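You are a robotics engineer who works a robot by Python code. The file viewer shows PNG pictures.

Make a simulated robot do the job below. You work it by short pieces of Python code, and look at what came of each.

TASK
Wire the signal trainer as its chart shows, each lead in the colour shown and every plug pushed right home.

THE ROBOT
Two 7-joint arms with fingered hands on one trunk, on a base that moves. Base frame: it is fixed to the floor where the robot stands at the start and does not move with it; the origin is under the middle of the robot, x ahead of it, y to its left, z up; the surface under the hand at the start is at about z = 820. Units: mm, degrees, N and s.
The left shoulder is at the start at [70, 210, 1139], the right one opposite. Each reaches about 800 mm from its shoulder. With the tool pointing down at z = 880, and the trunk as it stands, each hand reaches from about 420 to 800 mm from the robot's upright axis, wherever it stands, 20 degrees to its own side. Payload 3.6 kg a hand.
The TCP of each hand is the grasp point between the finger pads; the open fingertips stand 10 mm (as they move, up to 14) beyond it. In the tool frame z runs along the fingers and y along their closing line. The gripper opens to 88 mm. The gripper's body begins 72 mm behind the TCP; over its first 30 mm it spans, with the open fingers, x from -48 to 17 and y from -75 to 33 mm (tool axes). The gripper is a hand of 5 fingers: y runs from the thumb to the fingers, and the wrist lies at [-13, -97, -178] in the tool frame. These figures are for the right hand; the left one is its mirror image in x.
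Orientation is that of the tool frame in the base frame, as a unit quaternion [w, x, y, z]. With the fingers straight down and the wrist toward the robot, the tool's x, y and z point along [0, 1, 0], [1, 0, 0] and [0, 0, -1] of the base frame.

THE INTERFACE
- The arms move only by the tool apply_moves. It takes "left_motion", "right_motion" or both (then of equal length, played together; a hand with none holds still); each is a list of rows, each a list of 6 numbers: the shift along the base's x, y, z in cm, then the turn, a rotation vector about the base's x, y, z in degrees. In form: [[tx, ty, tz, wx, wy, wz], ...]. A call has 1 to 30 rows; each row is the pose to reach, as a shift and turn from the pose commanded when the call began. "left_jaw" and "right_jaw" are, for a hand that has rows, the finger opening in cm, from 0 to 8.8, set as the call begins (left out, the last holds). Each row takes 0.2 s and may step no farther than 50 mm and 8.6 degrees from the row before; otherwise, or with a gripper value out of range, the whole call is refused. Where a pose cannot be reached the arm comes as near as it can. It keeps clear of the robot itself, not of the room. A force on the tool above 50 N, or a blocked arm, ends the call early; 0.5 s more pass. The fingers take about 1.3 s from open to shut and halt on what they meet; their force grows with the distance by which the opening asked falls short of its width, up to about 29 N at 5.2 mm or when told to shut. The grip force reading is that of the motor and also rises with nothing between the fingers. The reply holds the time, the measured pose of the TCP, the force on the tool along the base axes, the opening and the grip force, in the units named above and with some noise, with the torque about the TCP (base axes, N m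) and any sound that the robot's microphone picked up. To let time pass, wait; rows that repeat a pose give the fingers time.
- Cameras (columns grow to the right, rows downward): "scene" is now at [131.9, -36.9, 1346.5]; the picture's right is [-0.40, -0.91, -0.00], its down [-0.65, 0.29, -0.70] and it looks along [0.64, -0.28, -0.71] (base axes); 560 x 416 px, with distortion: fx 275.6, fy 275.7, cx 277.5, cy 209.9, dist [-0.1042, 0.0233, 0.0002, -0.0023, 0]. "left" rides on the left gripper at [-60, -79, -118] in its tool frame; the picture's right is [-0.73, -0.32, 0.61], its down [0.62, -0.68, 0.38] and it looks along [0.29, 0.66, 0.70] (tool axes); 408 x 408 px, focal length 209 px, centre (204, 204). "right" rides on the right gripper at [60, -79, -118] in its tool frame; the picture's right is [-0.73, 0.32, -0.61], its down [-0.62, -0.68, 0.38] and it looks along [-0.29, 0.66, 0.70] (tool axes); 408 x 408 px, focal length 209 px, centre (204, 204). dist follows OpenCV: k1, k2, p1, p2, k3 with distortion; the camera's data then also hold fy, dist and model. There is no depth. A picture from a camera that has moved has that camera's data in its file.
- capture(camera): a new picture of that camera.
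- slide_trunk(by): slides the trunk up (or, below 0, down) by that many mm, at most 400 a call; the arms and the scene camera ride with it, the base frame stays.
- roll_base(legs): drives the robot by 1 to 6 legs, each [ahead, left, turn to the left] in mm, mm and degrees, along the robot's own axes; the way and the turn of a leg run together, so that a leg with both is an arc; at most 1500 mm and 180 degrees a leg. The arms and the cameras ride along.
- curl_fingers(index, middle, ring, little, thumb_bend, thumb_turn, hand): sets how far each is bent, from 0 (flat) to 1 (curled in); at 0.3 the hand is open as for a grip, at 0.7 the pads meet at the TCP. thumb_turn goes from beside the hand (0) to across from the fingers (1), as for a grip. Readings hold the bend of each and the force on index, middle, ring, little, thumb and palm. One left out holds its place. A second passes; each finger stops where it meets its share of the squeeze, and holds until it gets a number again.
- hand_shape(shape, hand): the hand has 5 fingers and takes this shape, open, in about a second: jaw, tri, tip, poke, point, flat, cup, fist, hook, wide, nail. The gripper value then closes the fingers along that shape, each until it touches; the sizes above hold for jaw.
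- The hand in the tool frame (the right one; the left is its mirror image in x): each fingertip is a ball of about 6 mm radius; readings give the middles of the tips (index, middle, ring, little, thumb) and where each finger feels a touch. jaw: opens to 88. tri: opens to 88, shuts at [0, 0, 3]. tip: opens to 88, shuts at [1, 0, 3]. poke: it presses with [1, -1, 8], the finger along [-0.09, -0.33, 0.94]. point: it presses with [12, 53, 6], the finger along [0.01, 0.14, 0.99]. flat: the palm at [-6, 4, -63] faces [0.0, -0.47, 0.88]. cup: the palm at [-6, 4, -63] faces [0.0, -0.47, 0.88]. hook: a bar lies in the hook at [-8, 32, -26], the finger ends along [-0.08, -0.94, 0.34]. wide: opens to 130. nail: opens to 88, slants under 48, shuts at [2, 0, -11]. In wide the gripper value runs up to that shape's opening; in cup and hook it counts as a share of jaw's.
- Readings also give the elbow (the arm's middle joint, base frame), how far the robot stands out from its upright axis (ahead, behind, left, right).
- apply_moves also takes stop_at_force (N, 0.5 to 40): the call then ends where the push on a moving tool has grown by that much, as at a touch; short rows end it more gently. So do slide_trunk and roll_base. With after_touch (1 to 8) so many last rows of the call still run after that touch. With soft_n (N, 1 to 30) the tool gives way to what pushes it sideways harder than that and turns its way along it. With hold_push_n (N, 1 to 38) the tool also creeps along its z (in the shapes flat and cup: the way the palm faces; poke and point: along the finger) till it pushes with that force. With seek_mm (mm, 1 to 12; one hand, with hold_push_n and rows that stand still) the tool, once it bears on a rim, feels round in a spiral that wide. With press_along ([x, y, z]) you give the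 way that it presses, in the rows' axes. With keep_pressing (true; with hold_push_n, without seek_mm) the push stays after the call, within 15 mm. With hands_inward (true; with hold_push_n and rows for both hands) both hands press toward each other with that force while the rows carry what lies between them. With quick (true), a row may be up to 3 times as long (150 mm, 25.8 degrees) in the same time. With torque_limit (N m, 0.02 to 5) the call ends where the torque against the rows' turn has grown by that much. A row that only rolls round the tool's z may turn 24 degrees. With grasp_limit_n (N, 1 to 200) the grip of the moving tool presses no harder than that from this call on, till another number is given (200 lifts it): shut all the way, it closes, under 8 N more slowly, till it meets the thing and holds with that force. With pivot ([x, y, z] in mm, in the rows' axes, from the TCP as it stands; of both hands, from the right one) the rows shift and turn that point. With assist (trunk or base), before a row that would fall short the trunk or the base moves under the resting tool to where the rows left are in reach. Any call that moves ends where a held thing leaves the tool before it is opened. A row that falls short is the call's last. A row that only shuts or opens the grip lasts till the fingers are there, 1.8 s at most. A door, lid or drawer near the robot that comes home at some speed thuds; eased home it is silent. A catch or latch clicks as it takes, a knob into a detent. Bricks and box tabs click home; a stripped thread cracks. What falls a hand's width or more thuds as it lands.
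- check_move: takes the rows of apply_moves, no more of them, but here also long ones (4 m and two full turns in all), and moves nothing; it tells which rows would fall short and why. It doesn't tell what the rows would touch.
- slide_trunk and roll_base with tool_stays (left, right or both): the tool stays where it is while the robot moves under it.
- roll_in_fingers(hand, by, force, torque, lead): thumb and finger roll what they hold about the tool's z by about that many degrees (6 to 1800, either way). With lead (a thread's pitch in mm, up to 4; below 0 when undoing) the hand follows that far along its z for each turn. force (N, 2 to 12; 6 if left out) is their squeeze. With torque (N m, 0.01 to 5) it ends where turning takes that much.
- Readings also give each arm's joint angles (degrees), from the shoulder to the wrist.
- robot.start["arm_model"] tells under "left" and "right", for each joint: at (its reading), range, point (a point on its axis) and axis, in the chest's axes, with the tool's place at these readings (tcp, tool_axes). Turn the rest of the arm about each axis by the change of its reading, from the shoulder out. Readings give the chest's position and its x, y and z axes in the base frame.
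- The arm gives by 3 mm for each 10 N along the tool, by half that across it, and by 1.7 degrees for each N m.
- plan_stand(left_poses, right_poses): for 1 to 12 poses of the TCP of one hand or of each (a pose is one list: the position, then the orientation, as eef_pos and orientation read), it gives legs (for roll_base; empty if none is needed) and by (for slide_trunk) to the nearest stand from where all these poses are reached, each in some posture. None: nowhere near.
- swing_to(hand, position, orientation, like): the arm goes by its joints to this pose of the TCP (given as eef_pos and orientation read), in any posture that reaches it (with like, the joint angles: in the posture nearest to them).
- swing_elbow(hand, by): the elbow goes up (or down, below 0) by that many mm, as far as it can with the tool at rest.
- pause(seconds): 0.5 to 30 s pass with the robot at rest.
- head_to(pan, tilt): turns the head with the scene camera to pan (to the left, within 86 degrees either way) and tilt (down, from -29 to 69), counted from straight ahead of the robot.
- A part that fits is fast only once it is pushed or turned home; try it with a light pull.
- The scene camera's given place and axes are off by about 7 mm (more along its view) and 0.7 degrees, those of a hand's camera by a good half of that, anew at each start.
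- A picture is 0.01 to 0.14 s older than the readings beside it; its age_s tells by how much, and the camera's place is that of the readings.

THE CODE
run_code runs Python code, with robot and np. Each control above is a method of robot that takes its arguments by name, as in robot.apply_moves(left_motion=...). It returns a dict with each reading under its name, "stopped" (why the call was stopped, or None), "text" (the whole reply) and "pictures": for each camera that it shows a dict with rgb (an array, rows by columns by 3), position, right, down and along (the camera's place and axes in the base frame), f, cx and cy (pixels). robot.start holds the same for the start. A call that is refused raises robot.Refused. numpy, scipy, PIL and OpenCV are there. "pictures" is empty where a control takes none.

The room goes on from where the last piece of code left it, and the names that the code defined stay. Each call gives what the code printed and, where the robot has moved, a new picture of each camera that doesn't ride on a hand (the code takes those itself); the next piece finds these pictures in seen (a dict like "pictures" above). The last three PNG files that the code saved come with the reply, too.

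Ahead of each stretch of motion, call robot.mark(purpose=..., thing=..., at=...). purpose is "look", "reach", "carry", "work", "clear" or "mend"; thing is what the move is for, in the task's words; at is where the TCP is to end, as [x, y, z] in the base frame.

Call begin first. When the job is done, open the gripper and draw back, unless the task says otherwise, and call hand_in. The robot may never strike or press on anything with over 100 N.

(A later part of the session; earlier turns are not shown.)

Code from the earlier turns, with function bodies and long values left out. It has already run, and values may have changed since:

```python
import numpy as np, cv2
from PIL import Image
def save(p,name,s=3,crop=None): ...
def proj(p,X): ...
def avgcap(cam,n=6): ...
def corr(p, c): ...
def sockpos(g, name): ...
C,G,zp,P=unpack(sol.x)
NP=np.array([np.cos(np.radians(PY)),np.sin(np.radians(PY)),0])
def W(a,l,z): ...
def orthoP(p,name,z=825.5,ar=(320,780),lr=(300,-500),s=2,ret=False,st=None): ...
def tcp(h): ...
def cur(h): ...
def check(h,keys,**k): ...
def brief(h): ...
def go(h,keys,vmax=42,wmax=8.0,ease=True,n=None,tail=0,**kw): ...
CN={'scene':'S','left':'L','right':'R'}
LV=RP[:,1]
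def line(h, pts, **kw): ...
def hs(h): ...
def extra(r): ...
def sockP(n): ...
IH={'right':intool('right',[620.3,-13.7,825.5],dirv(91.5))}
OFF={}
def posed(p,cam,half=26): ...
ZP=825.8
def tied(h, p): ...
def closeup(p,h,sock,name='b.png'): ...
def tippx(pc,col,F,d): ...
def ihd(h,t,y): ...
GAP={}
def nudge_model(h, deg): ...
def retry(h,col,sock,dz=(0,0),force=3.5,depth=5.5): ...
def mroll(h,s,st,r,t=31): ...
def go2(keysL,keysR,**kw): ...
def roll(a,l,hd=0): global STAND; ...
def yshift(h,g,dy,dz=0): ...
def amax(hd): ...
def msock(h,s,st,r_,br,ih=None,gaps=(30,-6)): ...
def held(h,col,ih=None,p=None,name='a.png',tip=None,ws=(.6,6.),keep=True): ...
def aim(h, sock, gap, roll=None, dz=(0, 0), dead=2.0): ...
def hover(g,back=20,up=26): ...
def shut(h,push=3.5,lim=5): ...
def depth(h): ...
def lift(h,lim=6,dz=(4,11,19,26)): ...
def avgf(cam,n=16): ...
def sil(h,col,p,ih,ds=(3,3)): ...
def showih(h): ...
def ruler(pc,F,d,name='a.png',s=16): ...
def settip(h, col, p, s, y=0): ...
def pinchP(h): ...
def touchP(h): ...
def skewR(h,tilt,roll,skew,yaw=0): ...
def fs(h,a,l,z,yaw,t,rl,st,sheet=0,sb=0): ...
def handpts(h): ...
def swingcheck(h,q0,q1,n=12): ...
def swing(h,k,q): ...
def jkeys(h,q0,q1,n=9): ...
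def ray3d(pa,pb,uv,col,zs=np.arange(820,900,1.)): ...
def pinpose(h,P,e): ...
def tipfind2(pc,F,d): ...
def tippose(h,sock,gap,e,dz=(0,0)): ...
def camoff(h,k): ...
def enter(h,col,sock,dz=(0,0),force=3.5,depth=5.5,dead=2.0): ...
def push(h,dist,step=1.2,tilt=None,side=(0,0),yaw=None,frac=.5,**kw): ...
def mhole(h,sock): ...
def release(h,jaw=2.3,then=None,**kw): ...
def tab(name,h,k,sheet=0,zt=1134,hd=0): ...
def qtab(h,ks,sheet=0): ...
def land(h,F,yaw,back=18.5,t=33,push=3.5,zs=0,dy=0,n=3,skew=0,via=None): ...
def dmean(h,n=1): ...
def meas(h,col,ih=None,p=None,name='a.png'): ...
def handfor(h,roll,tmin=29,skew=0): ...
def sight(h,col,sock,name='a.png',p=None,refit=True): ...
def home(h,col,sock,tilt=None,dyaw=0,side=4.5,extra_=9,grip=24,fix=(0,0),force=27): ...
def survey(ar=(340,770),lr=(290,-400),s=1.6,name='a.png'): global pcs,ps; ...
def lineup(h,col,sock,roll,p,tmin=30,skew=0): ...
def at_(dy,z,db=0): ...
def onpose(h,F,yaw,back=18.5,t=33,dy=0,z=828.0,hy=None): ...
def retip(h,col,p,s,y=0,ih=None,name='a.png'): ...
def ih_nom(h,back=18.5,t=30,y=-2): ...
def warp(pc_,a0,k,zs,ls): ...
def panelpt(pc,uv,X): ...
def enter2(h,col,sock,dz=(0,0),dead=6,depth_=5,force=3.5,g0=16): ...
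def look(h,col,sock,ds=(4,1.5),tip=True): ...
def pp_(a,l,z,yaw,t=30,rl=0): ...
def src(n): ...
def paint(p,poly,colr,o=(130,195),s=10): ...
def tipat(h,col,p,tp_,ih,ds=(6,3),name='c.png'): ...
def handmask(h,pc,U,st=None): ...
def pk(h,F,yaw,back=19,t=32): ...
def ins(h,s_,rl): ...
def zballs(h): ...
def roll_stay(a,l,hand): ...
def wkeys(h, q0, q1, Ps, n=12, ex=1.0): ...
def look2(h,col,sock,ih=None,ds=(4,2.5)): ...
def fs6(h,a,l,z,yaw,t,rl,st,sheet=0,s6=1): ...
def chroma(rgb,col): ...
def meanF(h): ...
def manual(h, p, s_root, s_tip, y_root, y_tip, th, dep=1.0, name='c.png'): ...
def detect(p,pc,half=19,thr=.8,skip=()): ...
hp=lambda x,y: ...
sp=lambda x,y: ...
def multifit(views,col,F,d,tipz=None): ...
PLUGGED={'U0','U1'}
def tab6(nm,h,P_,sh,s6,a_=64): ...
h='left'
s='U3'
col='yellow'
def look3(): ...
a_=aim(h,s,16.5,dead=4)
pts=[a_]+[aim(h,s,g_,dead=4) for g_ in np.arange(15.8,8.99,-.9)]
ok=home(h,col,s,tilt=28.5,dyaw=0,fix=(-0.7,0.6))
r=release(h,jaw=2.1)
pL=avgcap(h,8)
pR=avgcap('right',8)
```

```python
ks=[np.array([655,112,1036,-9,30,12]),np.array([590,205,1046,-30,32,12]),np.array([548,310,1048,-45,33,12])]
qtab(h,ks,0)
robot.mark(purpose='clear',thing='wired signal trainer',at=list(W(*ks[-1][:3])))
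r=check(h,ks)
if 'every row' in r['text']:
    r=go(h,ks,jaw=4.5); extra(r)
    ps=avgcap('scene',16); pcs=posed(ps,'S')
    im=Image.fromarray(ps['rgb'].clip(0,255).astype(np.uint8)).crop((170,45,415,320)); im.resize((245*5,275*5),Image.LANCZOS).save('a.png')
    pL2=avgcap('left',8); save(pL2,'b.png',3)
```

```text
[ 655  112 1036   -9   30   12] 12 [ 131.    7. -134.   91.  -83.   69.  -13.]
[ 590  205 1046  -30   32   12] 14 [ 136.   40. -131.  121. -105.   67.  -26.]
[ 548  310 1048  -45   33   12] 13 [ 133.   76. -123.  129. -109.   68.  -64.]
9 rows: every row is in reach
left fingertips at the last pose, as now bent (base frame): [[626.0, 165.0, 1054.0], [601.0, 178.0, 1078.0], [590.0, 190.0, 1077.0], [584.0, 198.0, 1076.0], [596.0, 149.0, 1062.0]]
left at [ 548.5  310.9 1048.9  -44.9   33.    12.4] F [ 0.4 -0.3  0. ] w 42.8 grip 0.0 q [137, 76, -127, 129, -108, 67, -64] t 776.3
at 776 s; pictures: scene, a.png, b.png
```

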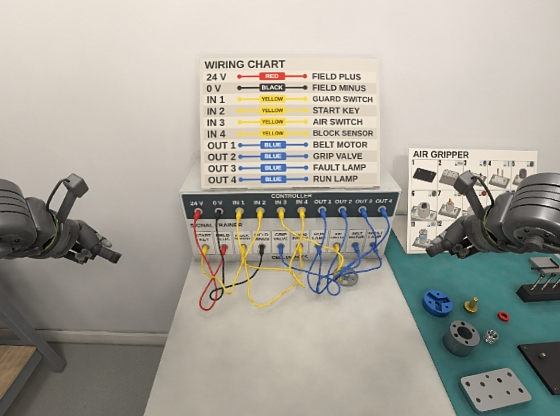

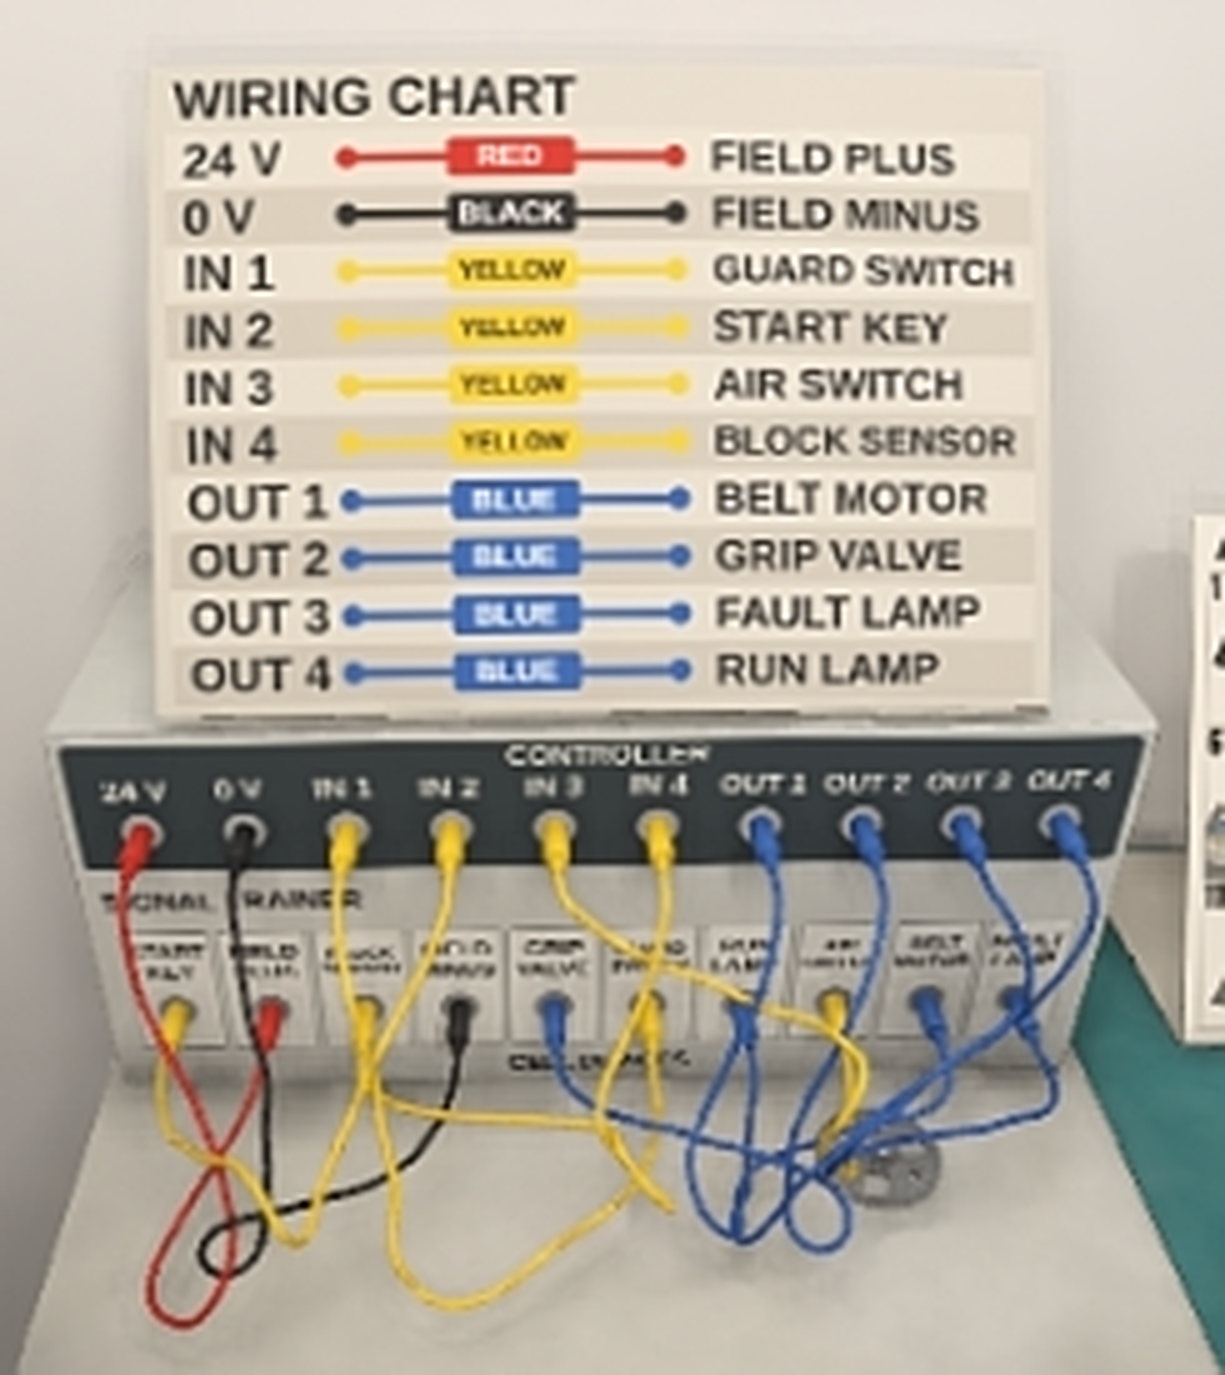

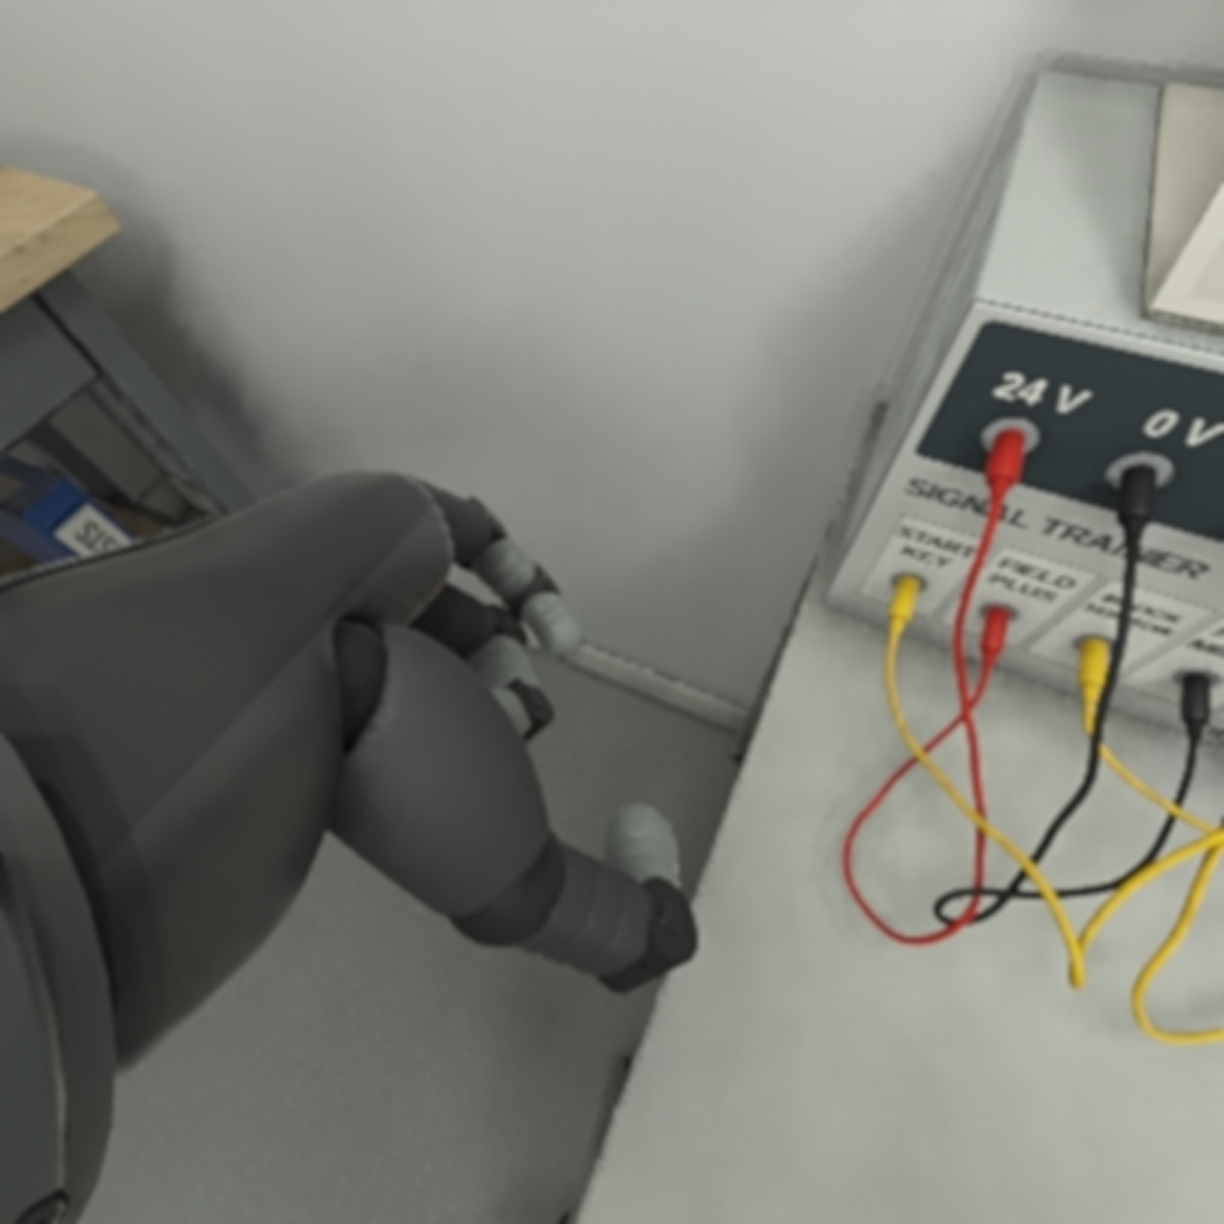

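```python
from PIL import ImageDraw
def tiles(pc,p,socks,half=14,sc=9):
    out=[]
    for s_ in socks:
        X=sockpos(G,s_); u=proj(pc,X-10*NP)[0]; ci=u.round().astype(int)
        H,Wd=p['rgb'].shape[:2]
        if not(half<ci[0]<Wd-half and half<ci[1]<H-half): continue
        im=Image.fromarray(p['rgb'][ci[1]-half:ci[1]+half,ci[0]-half:ci[0]+half].clip(0,255).astype(np.uint8)).resize((2*half*sc,)*2,Image.BICUBIC); d=ImageDraw.Draw(im)
        t=np.linspace(0,2*np.pi,40)
        for b,r_,cl in((0,9,(0,255,255)),(26,6,(0,255,0))):
            q=(proj(pc,X-b*NP+r_*(np.outer(np.cos(t),LV)+np.outer(np.sin(t),[0,0,1])))-ci+half+.5)*sc; d.line([tuple(x) for x in q],fill=cl)
        d.text((3,3),s_,fill=(255,0,255)); out.append(np.array(im))
    return out
T_=tiles(pcs,ps,['U%d'%i for i in range(10)]+['L%d'%i for i in range(10)],half=11,sc=11)
Image.fromarray(np.vstack([np.hstack(T_[i:i+5]) for i in range(0,20,5)])).save('a.png')
orthoP(pcs,'b.png',ZP,(380,900),(290,-750),1.15)
Image.fromarray(robot.start['pictures']['scene']['rgb'].astype(np.uint8)).resize((1120,832),Image.LANCZOS).save('c.png')
```

```text
at 776 s; pictures: a.png, b.png, c.png
```

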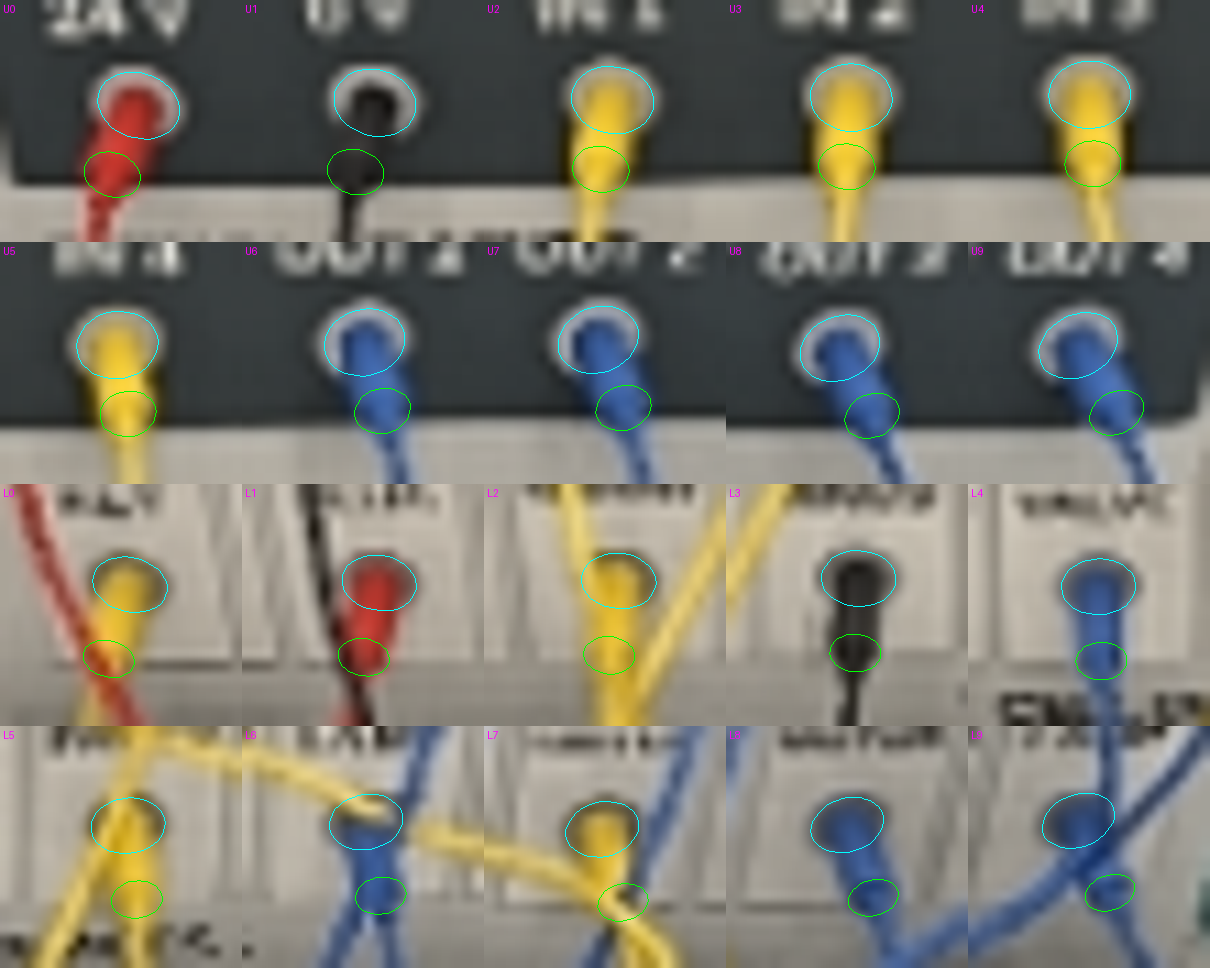

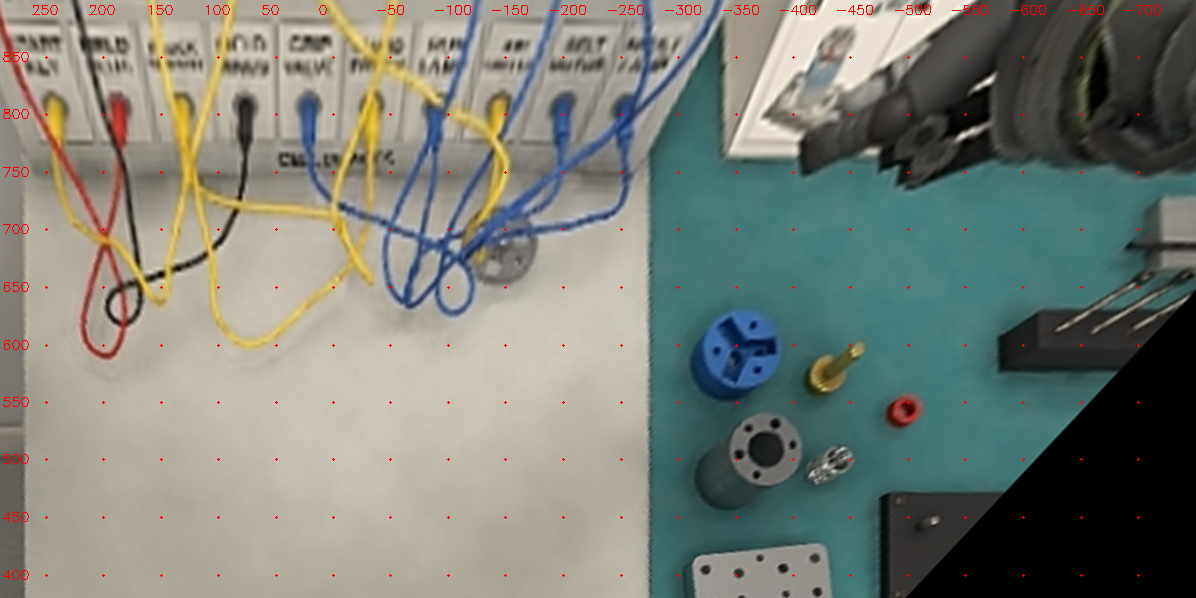

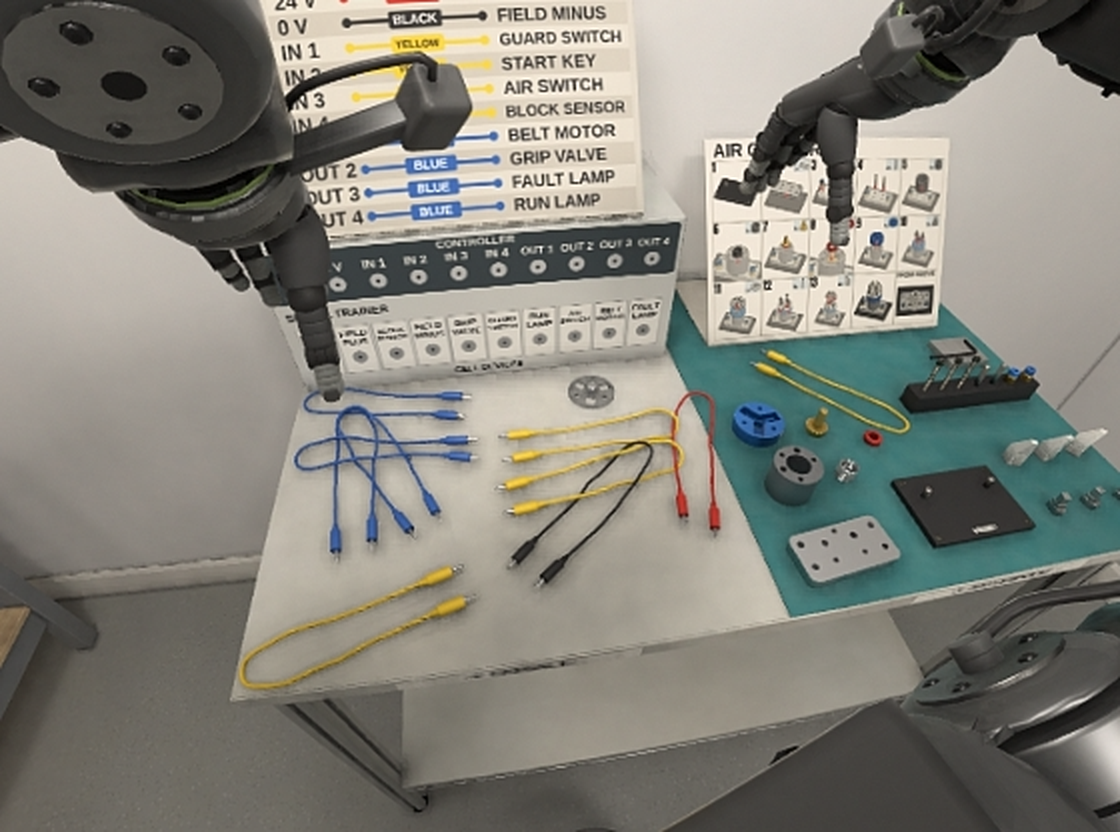

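Request:
hand_in()

```text
Handed in.
```

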